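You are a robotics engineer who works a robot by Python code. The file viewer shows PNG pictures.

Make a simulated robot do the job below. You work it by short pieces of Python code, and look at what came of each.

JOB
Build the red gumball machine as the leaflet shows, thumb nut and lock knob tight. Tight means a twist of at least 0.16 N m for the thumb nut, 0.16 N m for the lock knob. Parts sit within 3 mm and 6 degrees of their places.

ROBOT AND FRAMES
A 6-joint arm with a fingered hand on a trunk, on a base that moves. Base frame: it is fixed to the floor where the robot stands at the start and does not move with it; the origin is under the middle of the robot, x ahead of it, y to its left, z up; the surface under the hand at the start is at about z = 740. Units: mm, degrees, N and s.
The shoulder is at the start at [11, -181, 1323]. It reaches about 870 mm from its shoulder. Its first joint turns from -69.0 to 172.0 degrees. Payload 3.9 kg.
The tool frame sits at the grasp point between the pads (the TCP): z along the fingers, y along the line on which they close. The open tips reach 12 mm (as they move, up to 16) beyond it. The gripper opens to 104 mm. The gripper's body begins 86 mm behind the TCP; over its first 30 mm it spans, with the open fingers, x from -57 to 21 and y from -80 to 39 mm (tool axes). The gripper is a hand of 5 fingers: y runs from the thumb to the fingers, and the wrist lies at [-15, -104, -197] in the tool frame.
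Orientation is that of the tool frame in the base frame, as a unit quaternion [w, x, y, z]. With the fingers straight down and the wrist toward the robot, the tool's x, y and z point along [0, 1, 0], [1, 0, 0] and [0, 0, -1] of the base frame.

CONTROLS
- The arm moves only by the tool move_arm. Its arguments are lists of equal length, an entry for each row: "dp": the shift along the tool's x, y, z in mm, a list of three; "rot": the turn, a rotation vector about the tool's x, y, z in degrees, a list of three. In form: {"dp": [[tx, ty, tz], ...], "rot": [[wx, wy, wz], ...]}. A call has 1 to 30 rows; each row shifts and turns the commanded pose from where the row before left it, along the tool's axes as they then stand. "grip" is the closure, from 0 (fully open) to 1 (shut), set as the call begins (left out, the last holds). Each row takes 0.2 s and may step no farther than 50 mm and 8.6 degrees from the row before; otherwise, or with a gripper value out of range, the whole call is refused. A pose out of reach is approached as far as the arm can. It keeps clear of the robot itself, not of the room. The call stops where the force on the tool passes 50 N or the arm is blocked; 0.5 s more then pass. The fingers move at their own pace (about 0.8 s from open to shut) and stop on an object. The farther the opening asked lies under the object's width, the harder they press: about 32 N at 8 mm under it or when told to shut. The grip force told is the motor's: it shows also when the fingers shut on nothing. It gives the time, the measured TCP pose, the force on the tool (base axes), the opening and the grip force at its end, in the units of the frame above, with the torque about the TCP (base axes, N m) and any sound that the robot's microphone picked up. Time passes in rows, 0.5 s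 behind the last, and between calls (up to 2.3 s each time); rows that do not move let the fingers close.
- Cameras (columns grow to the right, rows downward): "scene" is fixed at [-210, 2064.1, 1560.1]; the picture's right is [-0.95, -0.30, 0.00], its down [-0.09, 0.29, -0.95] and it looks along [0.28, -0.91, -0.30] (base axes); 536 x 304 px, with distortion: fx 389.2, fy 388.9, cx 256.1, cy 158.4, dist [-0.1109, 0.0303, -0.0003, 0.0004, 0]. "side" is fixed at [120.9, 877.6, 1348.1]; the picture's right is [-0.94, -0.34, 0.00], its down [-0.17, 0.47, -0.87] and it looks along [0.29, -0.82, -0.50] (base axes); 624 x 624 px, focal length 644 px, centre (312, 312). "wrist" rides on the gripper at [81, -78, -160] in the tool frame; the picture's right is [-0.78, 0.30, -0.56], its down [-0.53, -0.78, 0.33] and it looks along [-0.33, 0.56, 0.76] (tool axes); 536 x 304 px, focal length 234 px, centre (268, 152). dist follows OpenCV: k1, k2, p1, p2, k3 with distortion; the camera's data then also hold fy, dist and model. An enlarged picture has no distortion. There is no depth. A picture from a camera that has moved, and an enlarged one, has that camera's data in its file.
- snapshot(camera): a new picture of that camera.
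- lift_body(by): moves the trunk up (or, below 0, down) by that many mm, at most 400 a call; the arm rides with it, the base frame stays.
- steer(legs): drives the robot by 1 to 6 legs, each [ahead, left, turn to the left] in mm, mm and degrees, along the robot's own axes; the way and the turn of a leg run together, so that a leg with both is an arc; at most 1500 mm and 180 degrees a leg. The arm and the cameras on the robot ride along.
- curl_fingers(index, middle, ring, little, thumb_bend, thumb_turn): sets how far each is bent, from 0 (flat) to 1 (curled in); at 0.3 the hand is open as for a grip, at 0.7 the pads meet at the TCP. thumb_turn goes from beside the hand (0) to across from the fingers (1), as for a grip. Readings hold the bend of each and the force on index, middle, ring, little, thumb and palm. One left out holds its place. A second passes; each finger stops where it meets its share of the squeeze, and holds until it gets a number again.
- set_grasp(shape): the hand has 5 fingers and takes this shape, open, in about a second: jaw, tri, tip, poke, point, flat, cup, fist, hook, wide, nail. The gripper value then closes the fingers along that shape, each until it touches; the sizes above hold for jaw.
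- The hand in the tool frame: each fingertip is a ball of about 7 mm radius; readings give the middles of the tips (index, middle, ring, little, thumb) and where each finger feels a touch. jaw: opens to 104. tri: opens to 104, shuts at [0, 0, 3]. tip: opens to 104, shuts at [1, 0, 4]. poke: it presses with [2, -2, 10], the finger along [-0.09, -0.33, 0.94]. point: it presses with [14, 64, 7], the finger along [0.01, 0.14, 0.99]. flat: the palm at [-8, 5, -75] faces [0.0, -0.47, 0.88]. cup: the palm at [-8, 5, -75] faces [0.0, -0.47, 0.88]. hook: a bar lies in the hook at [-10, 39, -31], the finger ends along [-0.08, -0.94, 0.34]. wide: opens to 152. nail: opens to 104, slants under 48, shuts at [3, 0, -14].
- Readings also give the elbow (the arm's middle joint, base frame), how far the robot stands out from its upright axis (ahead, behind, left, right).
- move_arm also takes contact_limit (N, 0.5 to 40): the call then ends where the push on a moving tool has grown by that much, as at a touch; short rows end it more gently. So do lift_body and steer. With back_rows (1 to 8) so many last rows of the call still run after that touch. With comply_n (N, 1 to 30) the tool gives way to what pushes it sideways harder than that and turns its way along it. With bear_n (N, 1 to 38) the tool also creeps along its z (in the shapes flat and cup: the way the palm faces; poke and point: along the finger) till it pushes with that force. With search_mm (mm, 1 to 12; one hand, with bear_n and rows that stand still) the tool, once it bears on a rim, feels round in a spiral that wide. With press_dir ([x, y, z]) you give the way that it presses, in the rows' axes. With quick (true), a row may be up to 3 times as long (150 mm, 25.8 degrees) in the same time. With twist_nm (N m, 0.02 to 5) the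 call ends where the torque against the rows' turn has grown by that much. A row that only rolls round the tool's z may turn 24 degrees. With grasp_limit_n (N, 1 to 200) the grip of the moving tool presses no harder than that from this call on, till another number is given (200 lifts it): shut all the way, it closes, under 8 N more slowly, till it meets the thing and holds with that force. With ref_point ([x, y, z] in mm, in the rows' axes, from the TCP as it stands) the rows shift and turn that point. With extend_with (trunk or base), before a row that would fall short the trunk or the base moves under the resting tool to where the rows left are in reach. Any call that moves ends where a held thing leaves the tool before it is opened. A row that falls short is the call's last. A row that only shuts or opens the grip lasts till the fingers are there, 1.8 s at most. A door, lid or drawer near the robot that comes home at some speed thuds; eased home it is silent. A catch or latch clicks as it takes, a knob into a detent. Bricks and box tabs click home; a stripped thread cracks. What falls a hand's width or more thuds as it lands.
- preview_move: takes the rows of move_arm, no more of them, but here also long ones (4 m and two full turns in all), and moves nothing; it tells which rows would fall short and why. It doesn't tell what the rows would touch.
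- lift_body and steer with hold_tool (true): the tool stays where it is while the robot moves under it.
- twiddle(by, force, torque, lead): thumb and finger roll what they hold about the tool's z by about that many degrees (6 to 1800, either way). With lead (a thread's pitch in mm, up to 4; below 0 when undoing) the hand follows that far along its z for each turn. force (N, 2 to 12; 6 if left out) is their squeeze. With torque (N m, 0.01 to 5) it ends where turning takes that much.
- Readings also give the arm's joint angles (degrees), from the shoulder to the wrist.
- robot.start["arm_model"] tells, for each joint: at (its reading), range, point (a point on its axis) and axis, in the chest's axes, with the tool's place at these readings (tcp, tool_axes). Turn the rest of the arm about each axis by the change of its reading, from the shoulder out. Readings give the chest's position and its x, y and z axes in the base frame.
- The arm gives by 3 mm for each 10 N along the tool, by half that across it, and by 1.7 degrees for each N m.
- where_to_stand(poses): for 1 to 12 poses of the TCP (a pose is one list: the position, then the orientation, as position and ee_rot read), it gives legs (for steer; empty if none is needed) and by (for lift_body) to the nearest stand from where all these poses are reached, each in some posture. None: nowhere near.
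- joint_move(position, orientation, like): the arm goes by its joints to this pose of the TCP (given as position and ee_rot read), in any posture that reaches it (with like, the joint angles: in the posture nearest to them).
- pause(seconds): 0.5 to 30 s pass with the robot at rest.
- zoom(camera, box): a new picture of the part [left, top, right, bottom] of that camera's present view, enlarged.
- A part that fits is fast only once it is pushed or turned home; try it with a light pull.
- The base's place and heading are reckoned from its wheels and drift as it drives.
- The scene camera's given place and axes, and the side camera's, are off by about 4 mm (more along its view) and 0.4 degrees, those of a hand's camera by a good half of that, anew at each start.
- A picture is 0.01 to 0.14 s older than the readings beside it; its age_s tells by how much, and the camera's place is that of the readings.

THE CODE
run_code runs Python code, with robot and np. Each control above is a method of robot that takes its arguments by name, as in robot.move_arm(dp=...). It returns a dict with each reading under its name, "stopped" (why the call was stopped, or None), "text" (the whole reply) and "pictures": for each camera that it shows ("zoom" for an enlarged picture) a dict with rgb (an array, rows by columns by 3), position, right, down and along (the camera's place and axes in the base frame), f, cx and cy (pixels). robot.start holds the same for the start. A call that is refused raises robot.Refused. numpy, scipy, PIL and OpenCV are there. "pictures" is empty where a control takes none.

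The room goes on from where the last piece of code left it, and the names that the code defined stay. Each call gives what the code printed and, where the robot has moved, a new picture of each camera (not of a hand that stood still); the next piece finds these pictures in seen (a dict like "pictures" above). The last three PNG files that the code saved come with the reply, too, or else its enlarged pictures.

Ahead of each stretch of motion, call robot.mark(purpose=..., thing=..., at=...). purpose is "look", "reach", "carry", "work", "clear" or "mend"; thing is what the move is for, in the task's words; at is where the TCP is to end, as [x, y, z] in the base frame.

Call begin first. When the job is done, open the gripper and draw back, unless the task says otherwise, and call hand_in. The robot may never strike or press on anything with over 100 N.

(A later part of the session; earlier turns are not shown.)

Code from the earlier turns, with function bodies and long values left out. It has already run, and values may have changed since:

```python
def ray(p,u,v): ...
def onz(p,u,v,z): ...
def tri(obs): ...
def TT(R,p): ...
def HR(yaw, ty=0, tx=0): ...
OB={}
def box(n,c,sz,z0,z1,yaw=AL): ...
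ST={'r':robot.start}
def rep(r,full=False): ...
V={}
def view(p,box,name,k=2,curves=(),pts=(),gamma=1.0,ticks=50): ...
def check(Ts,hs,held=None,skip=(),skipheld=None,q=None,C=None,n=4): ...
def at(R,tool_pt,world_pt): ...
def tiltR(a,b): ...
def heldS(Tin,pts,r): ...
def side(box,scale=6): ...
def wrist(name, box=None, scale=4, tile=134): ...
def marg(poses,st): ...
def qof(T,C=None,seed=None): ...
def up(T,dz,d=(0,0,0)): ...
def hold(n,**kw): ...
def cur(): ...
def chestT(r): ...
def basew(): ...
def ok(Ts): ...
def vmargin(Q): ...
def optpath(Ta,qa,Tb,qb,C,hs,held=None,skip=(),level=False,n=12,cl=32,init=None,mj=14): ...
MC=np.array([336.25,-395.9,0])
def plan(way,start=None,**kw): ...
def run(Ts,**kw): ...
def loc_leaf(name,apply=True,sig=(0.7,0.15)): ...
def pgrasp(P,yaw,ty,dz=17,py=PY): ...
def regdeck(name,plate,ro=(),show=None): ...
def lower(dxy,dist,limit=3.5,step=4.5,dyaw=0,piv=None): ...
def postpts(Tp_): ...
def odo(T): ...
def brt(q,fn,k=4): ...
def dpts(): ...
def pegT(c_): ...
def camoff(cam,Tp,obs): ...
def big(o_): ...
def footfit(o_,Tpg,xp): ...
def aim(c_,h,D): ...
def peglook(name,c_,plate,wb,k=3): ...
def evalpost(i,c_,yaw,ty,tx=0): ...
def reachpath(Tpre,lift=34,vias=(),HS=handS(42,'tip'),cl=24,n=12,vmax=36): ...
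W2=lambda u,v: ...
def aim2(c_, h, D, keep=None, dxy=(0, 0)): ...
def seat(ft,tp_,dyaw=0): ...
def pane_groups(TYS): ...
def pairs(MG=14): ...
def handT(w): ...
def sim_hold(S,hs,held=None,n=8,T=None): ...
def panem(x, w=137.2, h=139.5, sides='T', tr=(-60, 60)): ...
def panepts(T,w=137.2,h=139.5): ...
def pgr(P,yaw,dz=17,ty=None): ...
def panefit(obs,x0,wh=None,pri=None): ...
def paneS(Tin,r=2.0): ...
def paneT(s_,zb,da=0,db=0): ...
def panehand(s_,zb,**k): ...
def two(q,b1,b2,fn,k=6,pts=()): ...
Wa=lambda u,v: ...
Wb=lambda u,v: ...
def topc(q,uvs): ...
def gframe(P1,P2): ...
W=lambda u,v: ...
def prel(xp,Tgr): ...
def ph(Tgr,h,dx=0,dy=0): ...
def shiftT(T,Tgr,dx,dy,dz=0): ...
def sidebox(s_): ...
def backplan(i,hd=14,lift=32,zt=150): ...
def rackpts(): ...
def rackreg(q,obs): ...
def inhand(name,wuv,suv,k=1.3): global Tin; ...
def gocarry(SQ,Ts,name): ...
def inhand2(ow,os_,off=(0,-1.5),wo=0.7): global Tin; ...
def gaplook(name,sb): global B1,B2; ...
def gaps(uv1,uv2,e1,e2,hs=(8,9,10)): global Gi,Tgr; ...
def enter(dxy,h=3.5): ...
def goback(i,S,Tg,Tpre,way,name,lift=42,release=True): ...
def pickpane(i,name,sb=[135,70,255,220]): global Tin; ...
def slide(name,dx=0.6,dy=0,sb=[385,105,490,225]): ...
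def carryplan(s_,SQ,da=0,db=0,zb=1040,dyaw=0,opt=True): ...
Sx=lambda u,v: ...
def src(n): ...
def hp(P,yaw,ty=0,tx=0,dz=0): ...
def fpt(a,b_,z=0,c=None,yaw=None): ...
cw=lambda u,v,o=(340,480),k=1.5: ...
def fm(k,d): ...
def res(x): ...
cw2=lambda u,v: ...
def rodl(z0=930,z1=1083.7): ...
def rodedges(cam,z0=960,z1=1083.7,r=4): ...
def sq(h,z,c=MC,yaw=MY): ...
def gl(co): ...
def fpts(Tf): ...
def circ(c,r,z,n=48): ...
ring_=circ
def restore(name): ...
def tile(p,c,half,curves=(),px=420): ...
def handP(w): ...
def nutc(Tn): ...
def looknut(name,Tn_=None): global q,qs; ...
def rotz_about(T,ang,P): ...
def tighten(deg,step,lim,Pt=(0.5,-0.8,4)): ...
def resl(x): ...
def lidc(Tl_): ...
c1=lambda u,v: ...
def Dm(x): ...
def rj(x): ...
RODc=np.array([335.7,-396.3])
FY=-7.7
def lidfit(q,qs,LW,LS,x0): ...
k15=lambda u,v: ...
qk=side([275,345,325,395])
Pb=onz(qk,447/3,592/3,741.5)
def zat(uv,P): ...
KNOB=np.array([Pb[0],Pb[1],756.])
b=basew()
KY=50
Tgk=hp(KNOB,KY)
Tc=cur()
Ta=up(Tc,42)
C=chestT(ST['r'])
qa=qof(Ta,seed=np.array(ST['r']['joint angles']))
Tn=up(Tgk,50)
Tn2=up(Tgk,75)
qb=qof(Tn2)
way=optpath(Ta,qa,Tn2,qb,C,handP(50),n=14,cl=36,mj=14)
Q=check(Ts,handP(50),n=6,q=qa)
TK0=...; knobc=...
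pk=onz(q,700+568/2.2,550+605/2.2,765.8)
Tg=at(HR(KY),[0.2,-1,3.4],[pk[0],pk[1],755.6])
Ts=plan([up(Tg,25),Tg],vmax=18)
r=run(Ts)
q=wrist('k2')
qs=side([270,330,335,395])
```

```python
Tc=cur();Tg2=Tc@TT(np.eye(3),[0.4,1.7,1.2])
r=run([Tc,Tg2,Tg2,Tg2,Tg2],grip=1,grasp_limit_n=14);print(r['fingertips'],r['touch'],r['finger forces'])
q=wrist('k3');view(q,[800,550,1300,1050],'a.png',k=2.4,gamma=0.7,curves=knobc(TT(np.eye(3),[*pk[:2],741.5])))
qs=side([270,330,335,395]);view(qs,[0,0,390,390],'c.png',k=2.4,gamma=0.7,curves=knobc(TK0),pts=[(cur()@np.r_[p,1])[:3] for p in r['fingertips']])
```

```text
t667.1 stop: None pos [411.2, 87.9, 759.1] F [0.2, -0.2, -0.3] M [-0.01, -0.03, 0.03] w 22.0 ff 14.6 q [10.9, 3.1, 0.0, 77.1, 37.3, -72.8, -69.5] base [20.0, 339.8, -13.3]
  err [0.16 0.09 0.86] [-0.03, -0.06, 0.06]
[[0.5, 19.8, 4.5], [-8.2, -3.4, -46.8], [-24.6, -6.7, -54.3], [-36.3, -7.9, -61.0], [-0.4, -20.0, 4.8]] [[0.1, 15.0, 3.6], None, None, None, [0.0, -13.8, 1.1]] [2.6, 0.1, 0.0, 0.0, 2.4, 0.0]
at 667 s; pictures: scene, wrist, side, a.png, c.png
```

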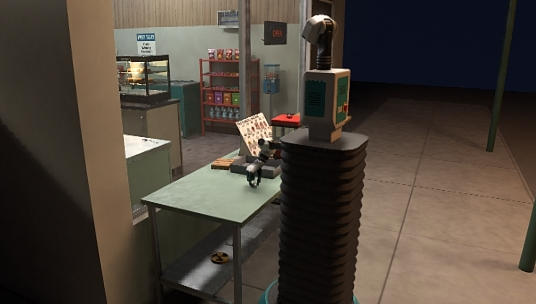

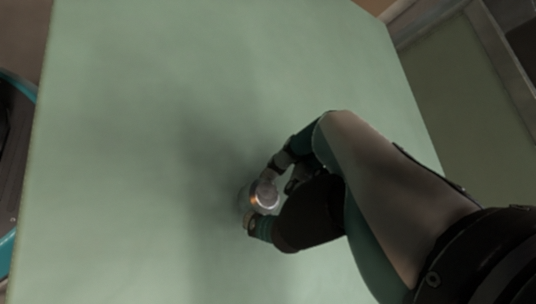

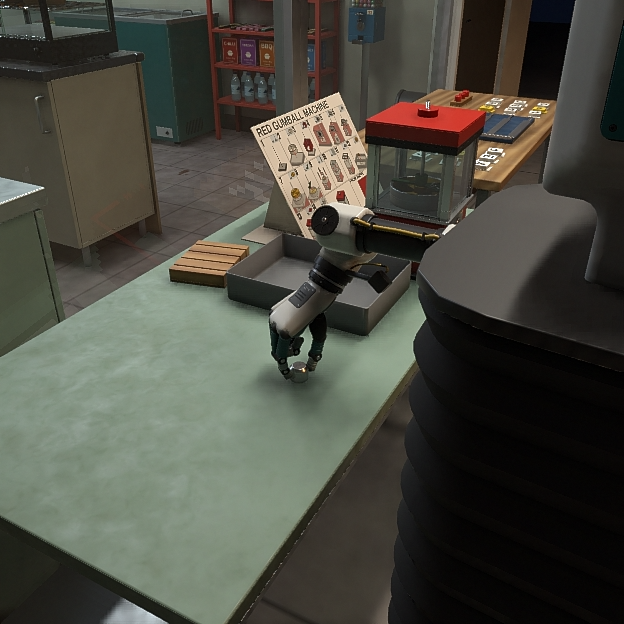

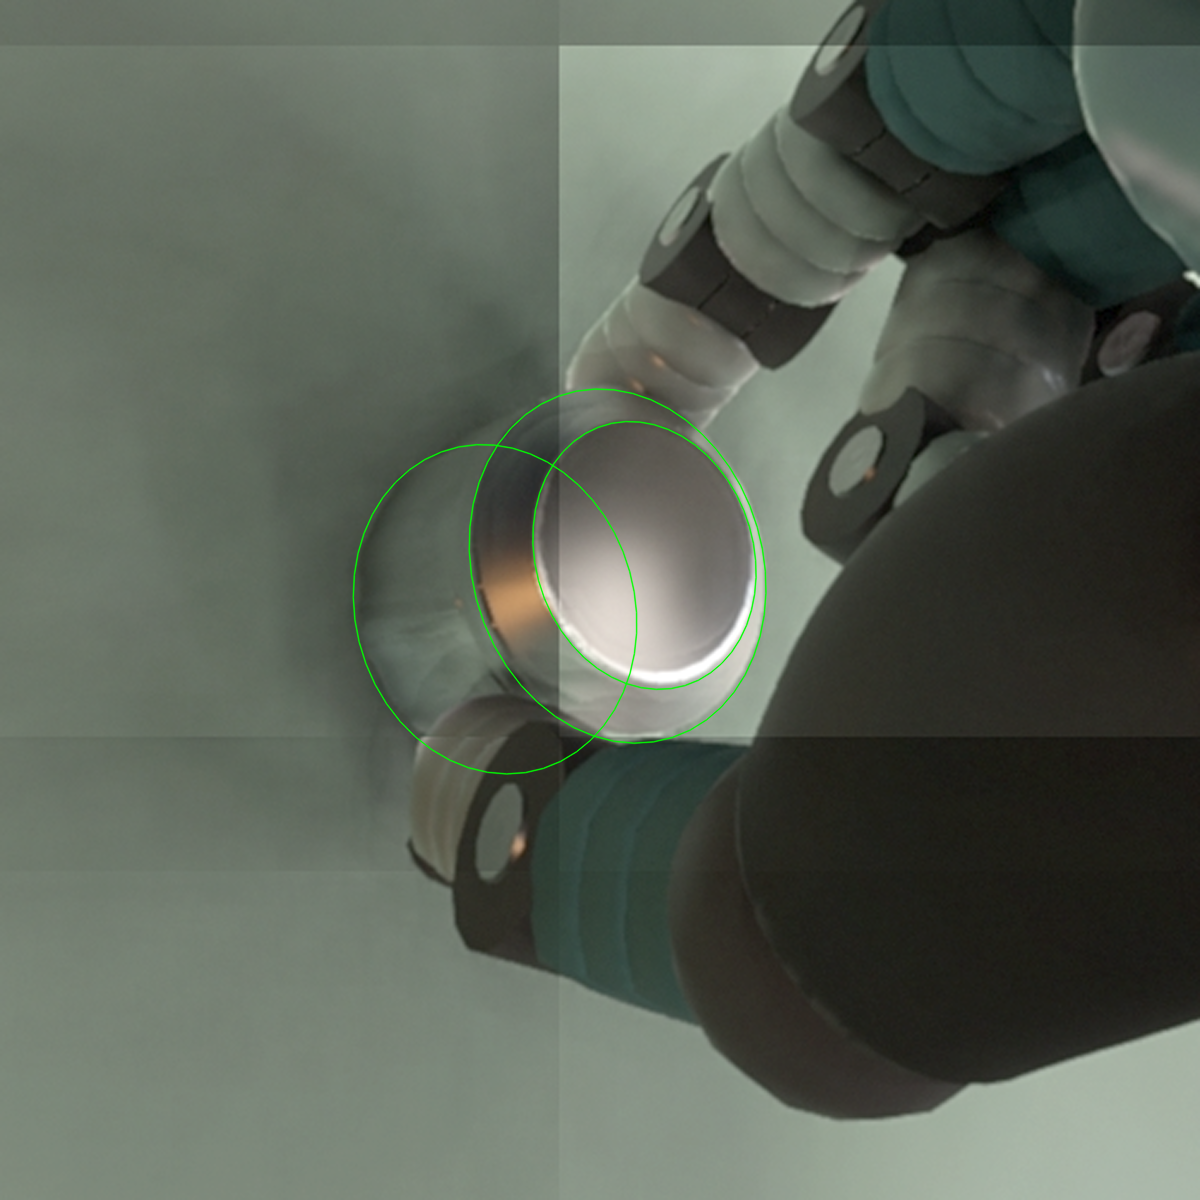

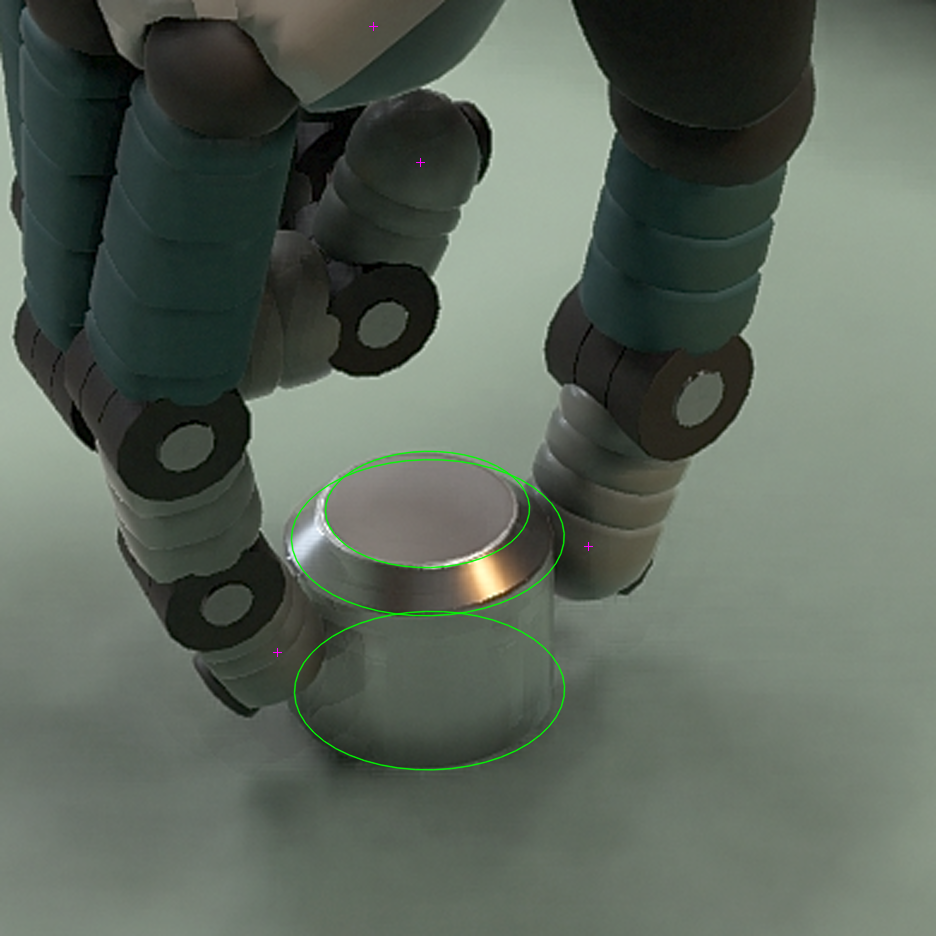

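```python
r=hold(2);print(r['fingertips'],r['touch'],r['finger forces'])
Tc=cur();TinK=np.linalg.inv(Tc)@TT(np.eye(3),[pk[0]+0.1,pk[1]+0.2,741.5]);print(TinK[:3,3])
OB.pop('knob',None)
HK=heldS(TinK,[[0,0,8],[0,0,16]],15)
Tpre=at(HR(-2),TinK[:3,3],[*RODc,1083.7+12]);Tpre2=up(Tpre,12)
Ta=up(Tc,30);C=chestT(ST['r']);qa=qof(Ta,seed=np.array(ST['r']['joint angles']));qb=qof(Tpre2);print(qa,qb)
way=optpath(Ta,qa,Tpre2,qb,C,handP(28),held=HK,level=True,n=14,cl=36,mj=14)
Ts=plan([up(Tc,8),Ta]+way+[Tpre],vmax=38,wmax=7.5);Q=check(Ts,handP(28),HK,n=8,skip=('table',));print(vmargin(Q).round());print([T[:3,3].round().tolist() for T in Ts])
if min(r['finger forces'][0],r['finger forces'][4])>8 and ok(Ts):
    robot.mark(purpose='carry',thing='lock knob',at=odo(up(Tpre,-26)))
    r=run(Ts);print(r['fingertips'],r['touch'],r['finger forces'])
    q=wrist('k4');loc_leaf('k4',apply=False);qs=side([405,68,450,122]);V['k4s']=qs
    view(q,[800,600,1250,1000],'a.png',k=2.8,gamma=0.7,curves=knobc(cur()@TinK)+rodedges(q,1069))
    view(qs,[0,0,270,324],'b.png',k=4,gamma=0.7,curves=knobc(cur()@TinK)+rodedges(qs,1069))
```

```text
t668.1 stop: None pos [411.1, 87.7, 758.8] F [0.4, -0.1, -0.3] M [0.02, 0.04, 0.01] w 24.0 ff 13.6 q [10.9, 3.1, 0.0, 77.1, 37.3, -72.8, -69.5] base [20.0, 339.8, -13.3]
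[[-0.4, 19.1, 4.5], [-8.1, -4.1, -55.1], [-25.0, -7.6, -62.1], [-36.1, -7.3, -68.1], [0.2, -17.7, 2.5]] [[-0.3, 14.1, 3.1], None, None, None, [-0.3, -13.2, 1.7]] [12.7, 0.0, 0.0, 0.0, 12.7, 0.0]
[ 0.19 -0.   16.85]
[  9.8    3.54   0.    84.09  36.98 -77.51 -65.81] [ 44.15  59.43   0.    56.79  65.66 -83.64 -38.01]
rows 18 ikerr 0.0 margin 26 maxstep 10 min|q6| 73 qend [ 43.  59.  56.  66. -82. -39.] [(5.0, 'p:rod', 18), (19.7, 'p:boss', 18), (23.5, 'h:rod', 18), (31.9, 'p:lidtop', 14), (33.5, 'h:boss', 18), (42.0, 'h:lidtop', 14), (49.2, 'p:nut', 18), (54.2, 'p:topframe', 14)]
[26. 27. 30. 34. 36. 36. 37. 38. 39. 40. 41. 42. 42. 41. 39. 37. 34. 33. 33.]
[[416.0, 90.0, 758.0], [416.0, 85.0, 777.0], [414.0, 66.0, 808.0], [411.0, 39.0, 835.0], [409.0, 12.0, 860.0], [406.0, -16.0, 886.0], [404.0, -43.0, 912.0], [402.0, -71.0, 937.0], [400.0, -98.0, 963.0], [398.0, -127.0, 988.0], [397.0, -155.0, 1012.0], [394.0, -184.0, 1036.0], [391.0, -214.0, 1058.0], [386.0, -245.0, 1079.0], [379.0, -278.0, 1097.0], [369.0, -311.0, 1111.0], [357.0, -346.0, 1119.0], [343.0, -380.0, 1119.0], [336.0, -396.0, 1113.0]]
t673.1 stop: None pos [327.2, -397.2, 1115.9] F [0.2, 1.1, -0.7] M [-0.03, 0.0, -0.01] w 25.0 ff 13.8 q [40.4, 60.2, 0.0, 59.7, 67.4, -81.7, -36.3] base [20.0, 339.8, -13.3]
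  err [1.04 0.97 3.52] [-0.32, -0.0, -0.09]
[[2.8, 19.2, 4.0], [-8.1, -3.2, -57.4], [-25.0, -4.4, -64.7], [-37.5, -5.6, -69.9], [-0.6, -18.0, 3.2]] [[1.6, 15.1, 3.2], None, None, None, [-0.8, -13.2, 2.5]] [13.7, 0.0, 0.0, 0.0, 13.5, 0.0]
leaf n 864 x [0.81, 0.99, -0.22, -0.03, 0.04, 0.06] med 0.21
at 673 s; pictures: scene, wrist, side, a.png, b.png
```

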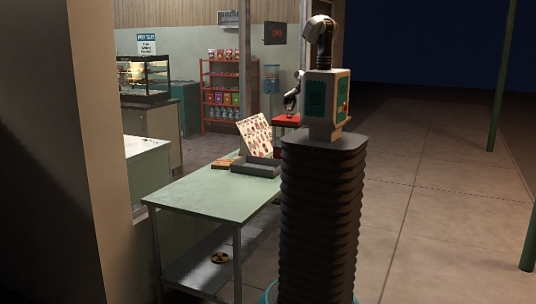

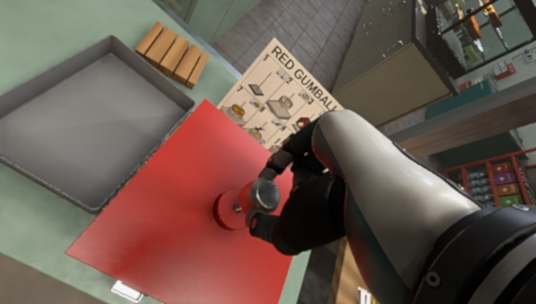

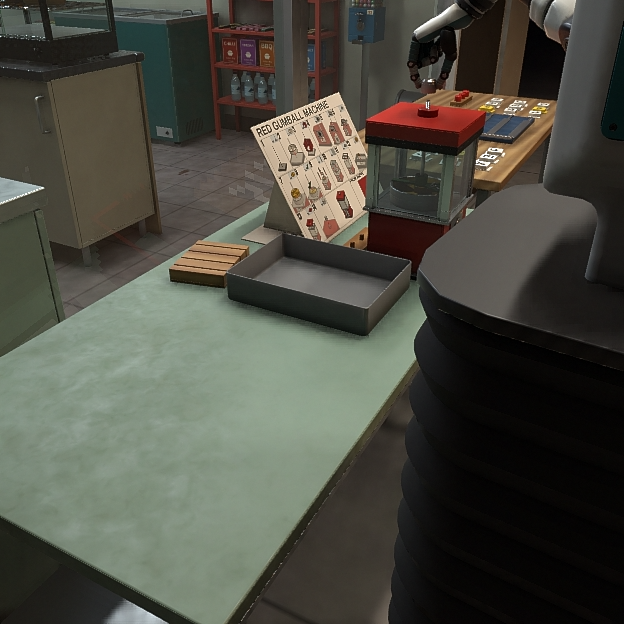

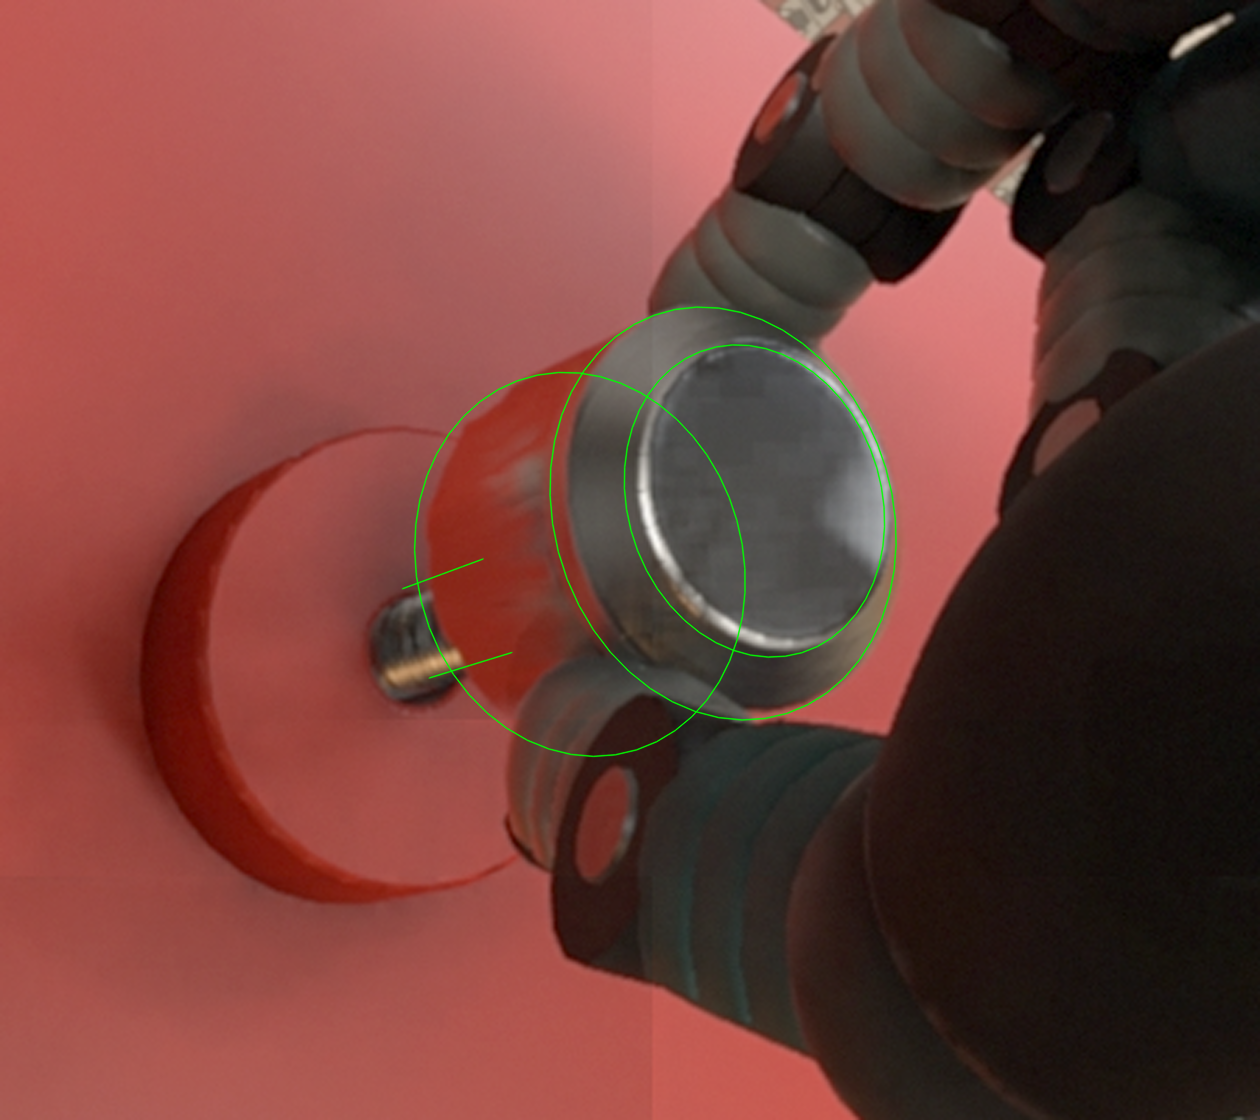

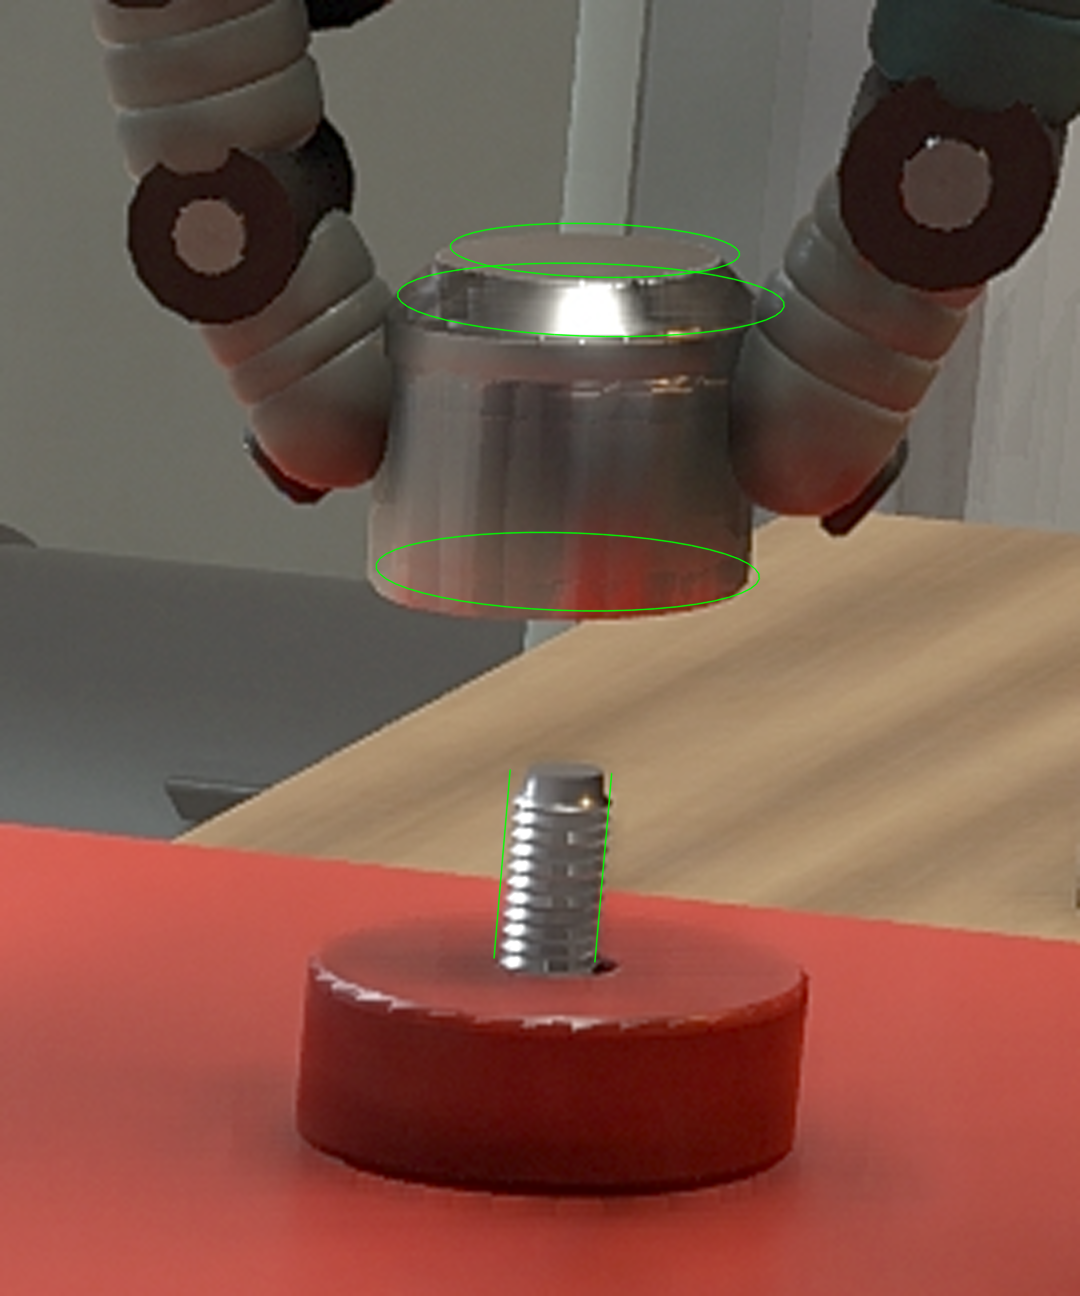

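```python
loc_leaf('k4',apply=True);q=V['k4']
pt,e=tri([(q,800+765/2.8,600+494/2.8),(qs,580/4,256/4)]);print(pt,e)
print('rod base',tri([(q,800+413/2.8,600+648/2.8),(qs,549/4,962/4)]))
print('pred',(cur()@TinK@[0,0,24.3,1])[:3])
Tk=TT(tiltR(0,1.2),[0,0,0]);Tk[:3,3]=pt-Tk[:3,:3]@[0,0,24.3];print(Tk[:3,3])
view(q,[800,600,1250,1000],'a.png',k=2.8,gamma=0.7,curves=knobc(Tk)+rodedges(q,1069)+[ring_(RODc+[-0.5,0],19.5,1068.8)])
view(qs,[0,0,270,324],'b.png',k=4,gamma=0.7,curves=knobc(Tk)+rodedges(qs,1069)+[ring_(RODc+[-0.5,0],19.5,1068.8)])
```

```text
leaf n 864 x [0.81, 0.99, -0.22, -0.03, 0.04, 0.06] med 0.21
[ 337.96 -394.75 1123.17] [array([-0.36,  0.85]), array([-0.52, -0.27])]
rod base (array([ 335.46, -395.5 , 1069.08]), [array([ 0.07, -0.17]), array([0.13, 0.05])])
pred [ 337.57 -394.28 1123.52]
[ 337.45 -394.75 1098.88]
at 673 s; pictures: a.png, b.png
```

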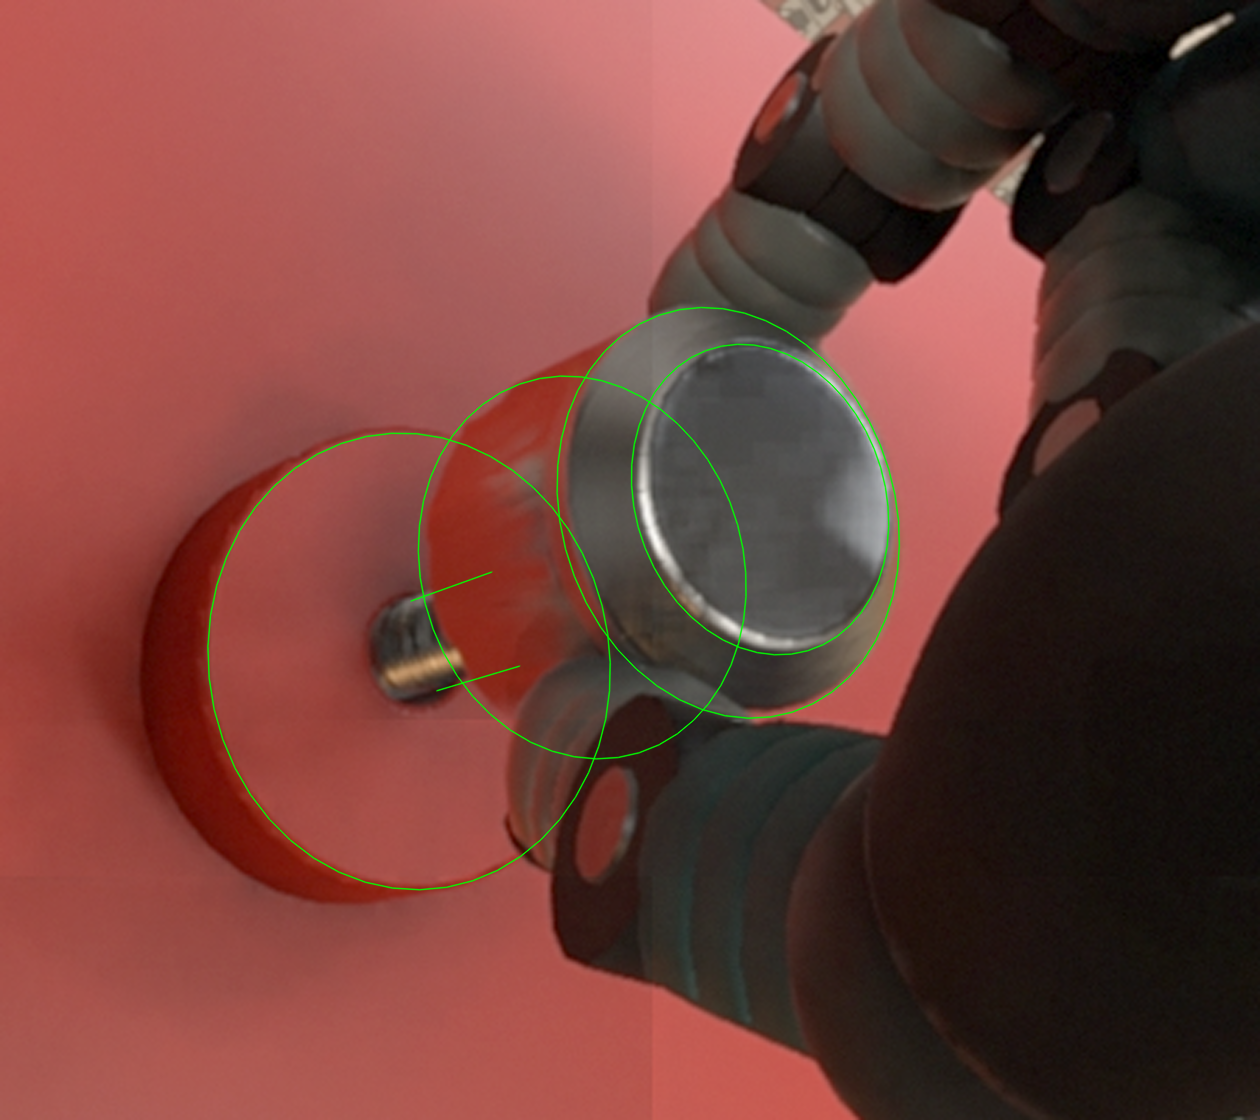

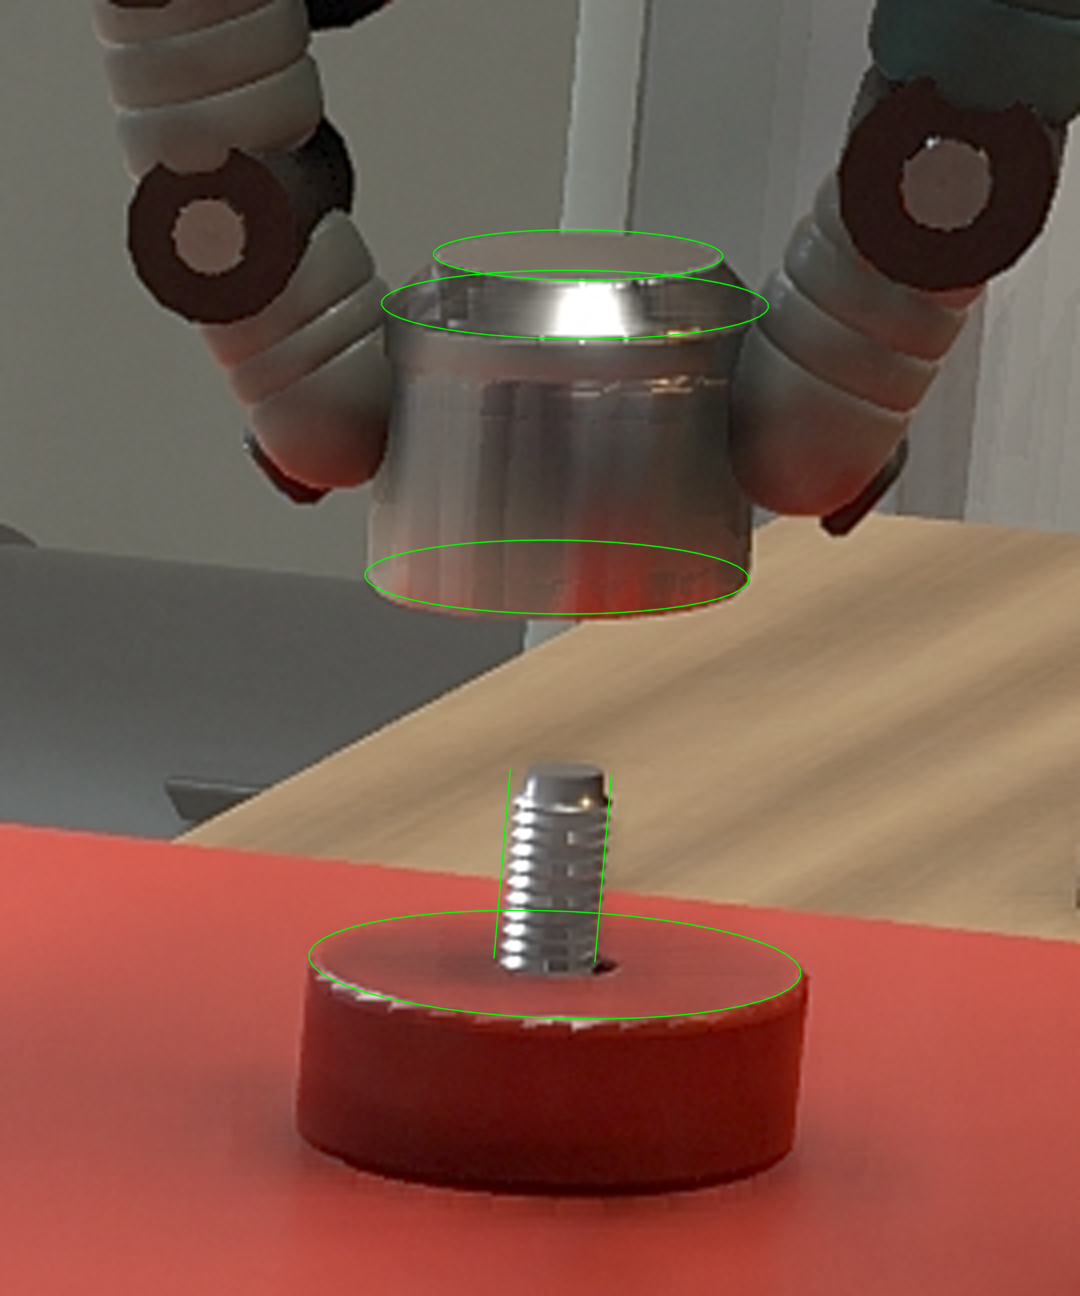

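```python
Tk[:3,3]=[337.3,-395.0,1098.7];TinK=np.linalg.inv(cur())@Tk
RK=np.array([335.6,-395.8])
T1=at(cur()[:3,:3],TinK[:3,3],[*RK,1087.5])
r=run([cur(),up(T1,7),up(T1,3),T1])
def lookknob(name,Tk=None):
    global q,qs
    q=wrist(name);qs=side([405,74,450,122]);V[name+'s']=qs
    Tk=cur()@TinK if Tk is None else Tk;print('knob',Tk[:3,3])
    view(q,[830,620,1230,960],'a.png',k=2.8,gamma=0.7,curves=knobc(Tk)+[ring_(RODc+[-0.5,0],19.5,1068.8)])
    view(qs,[0,0,270,288],'b.png',k=4,gamma=0.7,curves=knobc(Tk)+[np.array([[*RK,1060],[*RK,1115]])])
lookknob('k5')
```

```text
t674.1 stop: None pos [326.2, -397.2, 1104.0] F [0.0, 1.2, 0.2] M [0.02, -0.01, 0.02] w 22.5 ff 14.2 q [38.8, 60.1, 0.0, 59.4, 68.1, -80.1, -36.8] base [20.0, 339.8, -13.3]
  err [ 0.85  1.11 -2.02] [0.02, -0.02, -0.04]
knob [ 336.45 -394.69 1085.48]
at 674 s; pictures: scene, wrist, side, a.png, b.png
```

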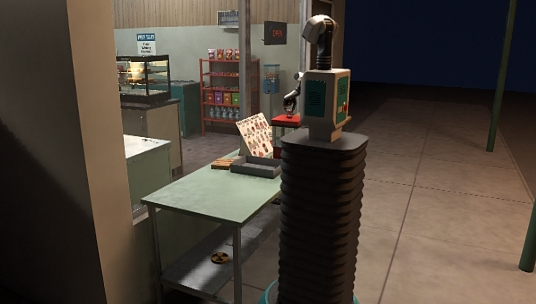

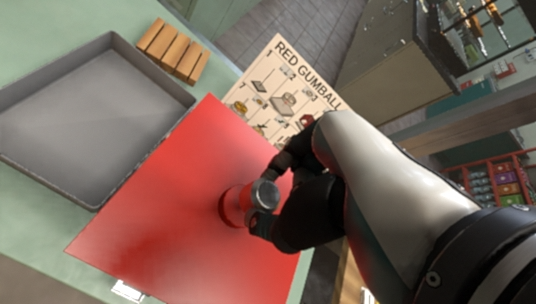

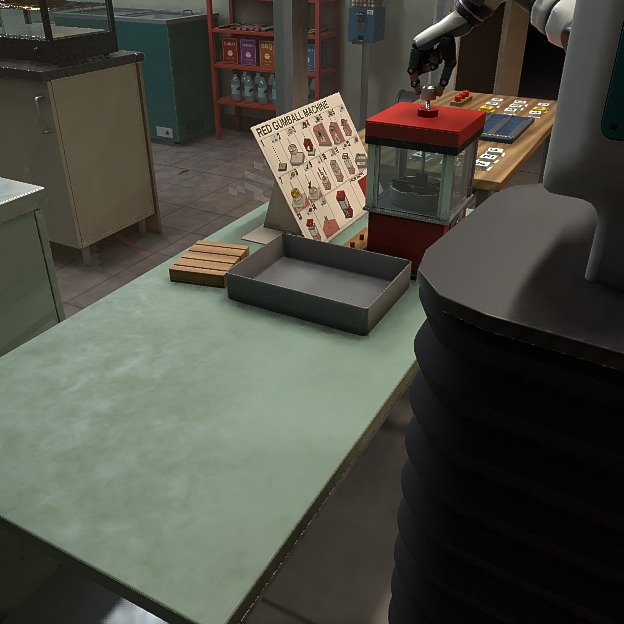

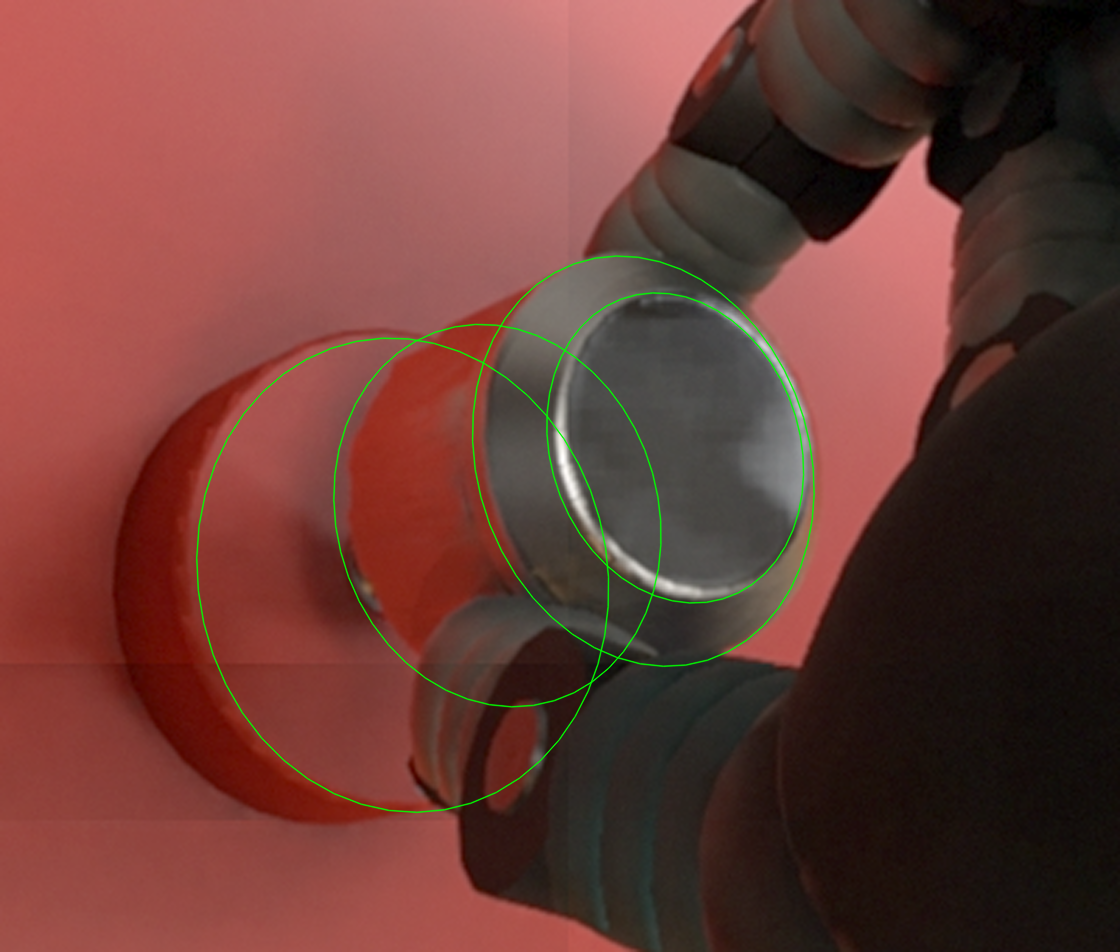

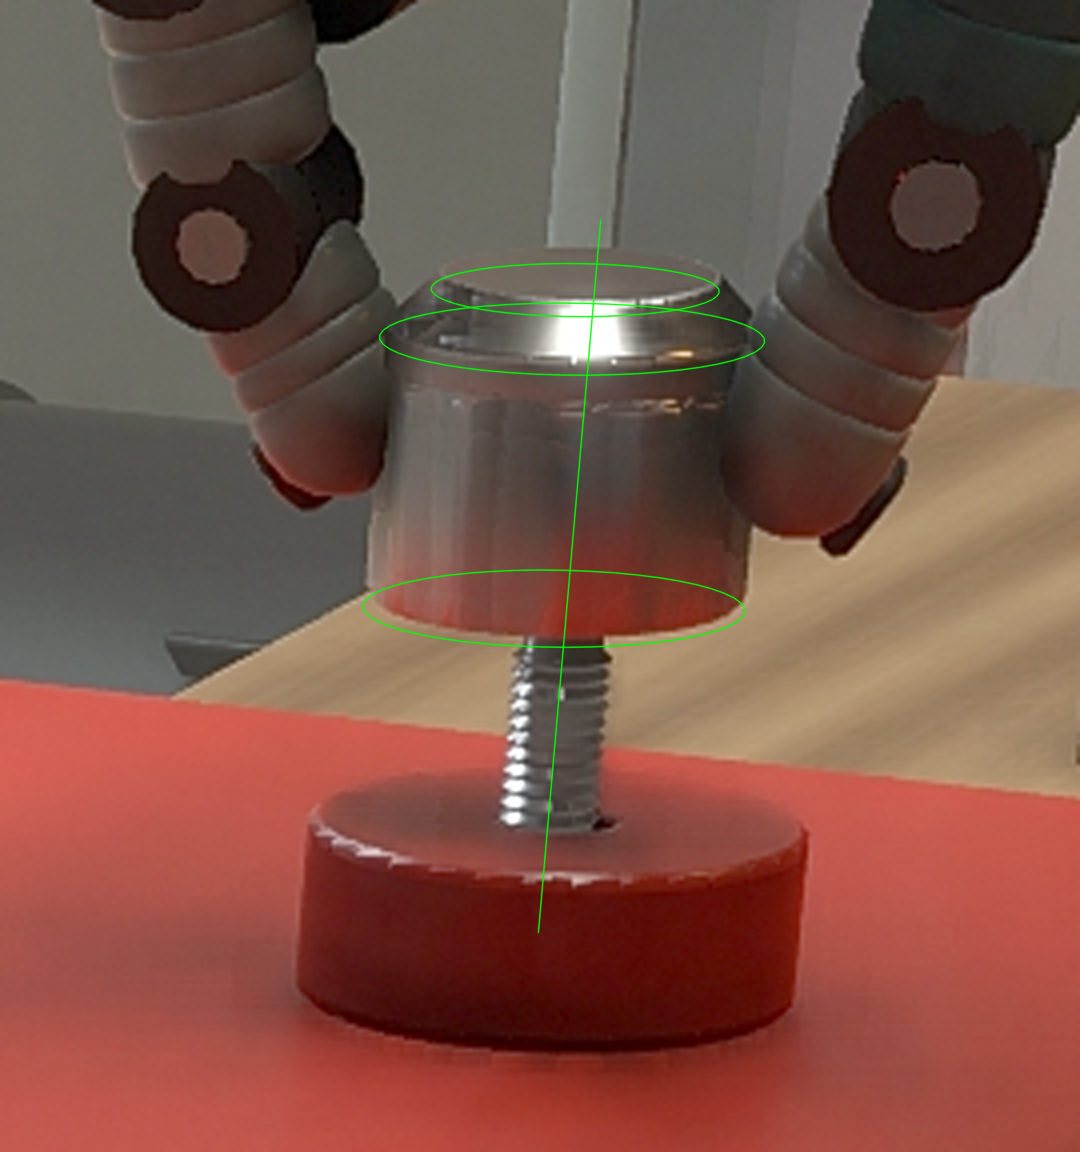

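```python
Tc=cur();T2=up(Tc,0,(-0.5,-0.4,0))
r=run([Tc]+[up(T2,-d) for d in (1.5,3.5,5.5,8,10.5,13,15.5,18)],contact_limit=2.5)
print(r['fingertips'],r['touch'],r['finger forces'])
lookknob('k6')
```

```text
t676.0 stop: stopped in row 7: the force on the tool changed by as much as was asked; the commanded pose now lies on the row's line, as far along as the tool got pos [324.4, -398.1, 1091.2] F [0.6, -2.9, -2.0] M [-0.01, -0.06, -0.03] w 22.0 ff 13.1 q [36.9, 60.2, 0.0, 59.6, 69.2, -78.5, -37.0] base [20.0, 339.8, -13.3]
  err [-0.26 -0.19  6.71] [-0.01, -0.1, 0.01]
[[-0.2, 18.4, 4.0], [-8.1, -3.2, -57.4], [-25.0, -4.4, -64.7], [-37.5, -5.6, -69.9], [-1.1, -18.1, 3.0]] [[0.0, 15.0, 3.4], None, None, None, [-0.8, -12.6, 2.2]] [13.0, 0.0, 0.0, 0.1, 12.5, 0.1]
knob [ 335.72 -395.28 1074.19]
at 676 s; pictures: scene, wrist, side, a.png, b.png
```

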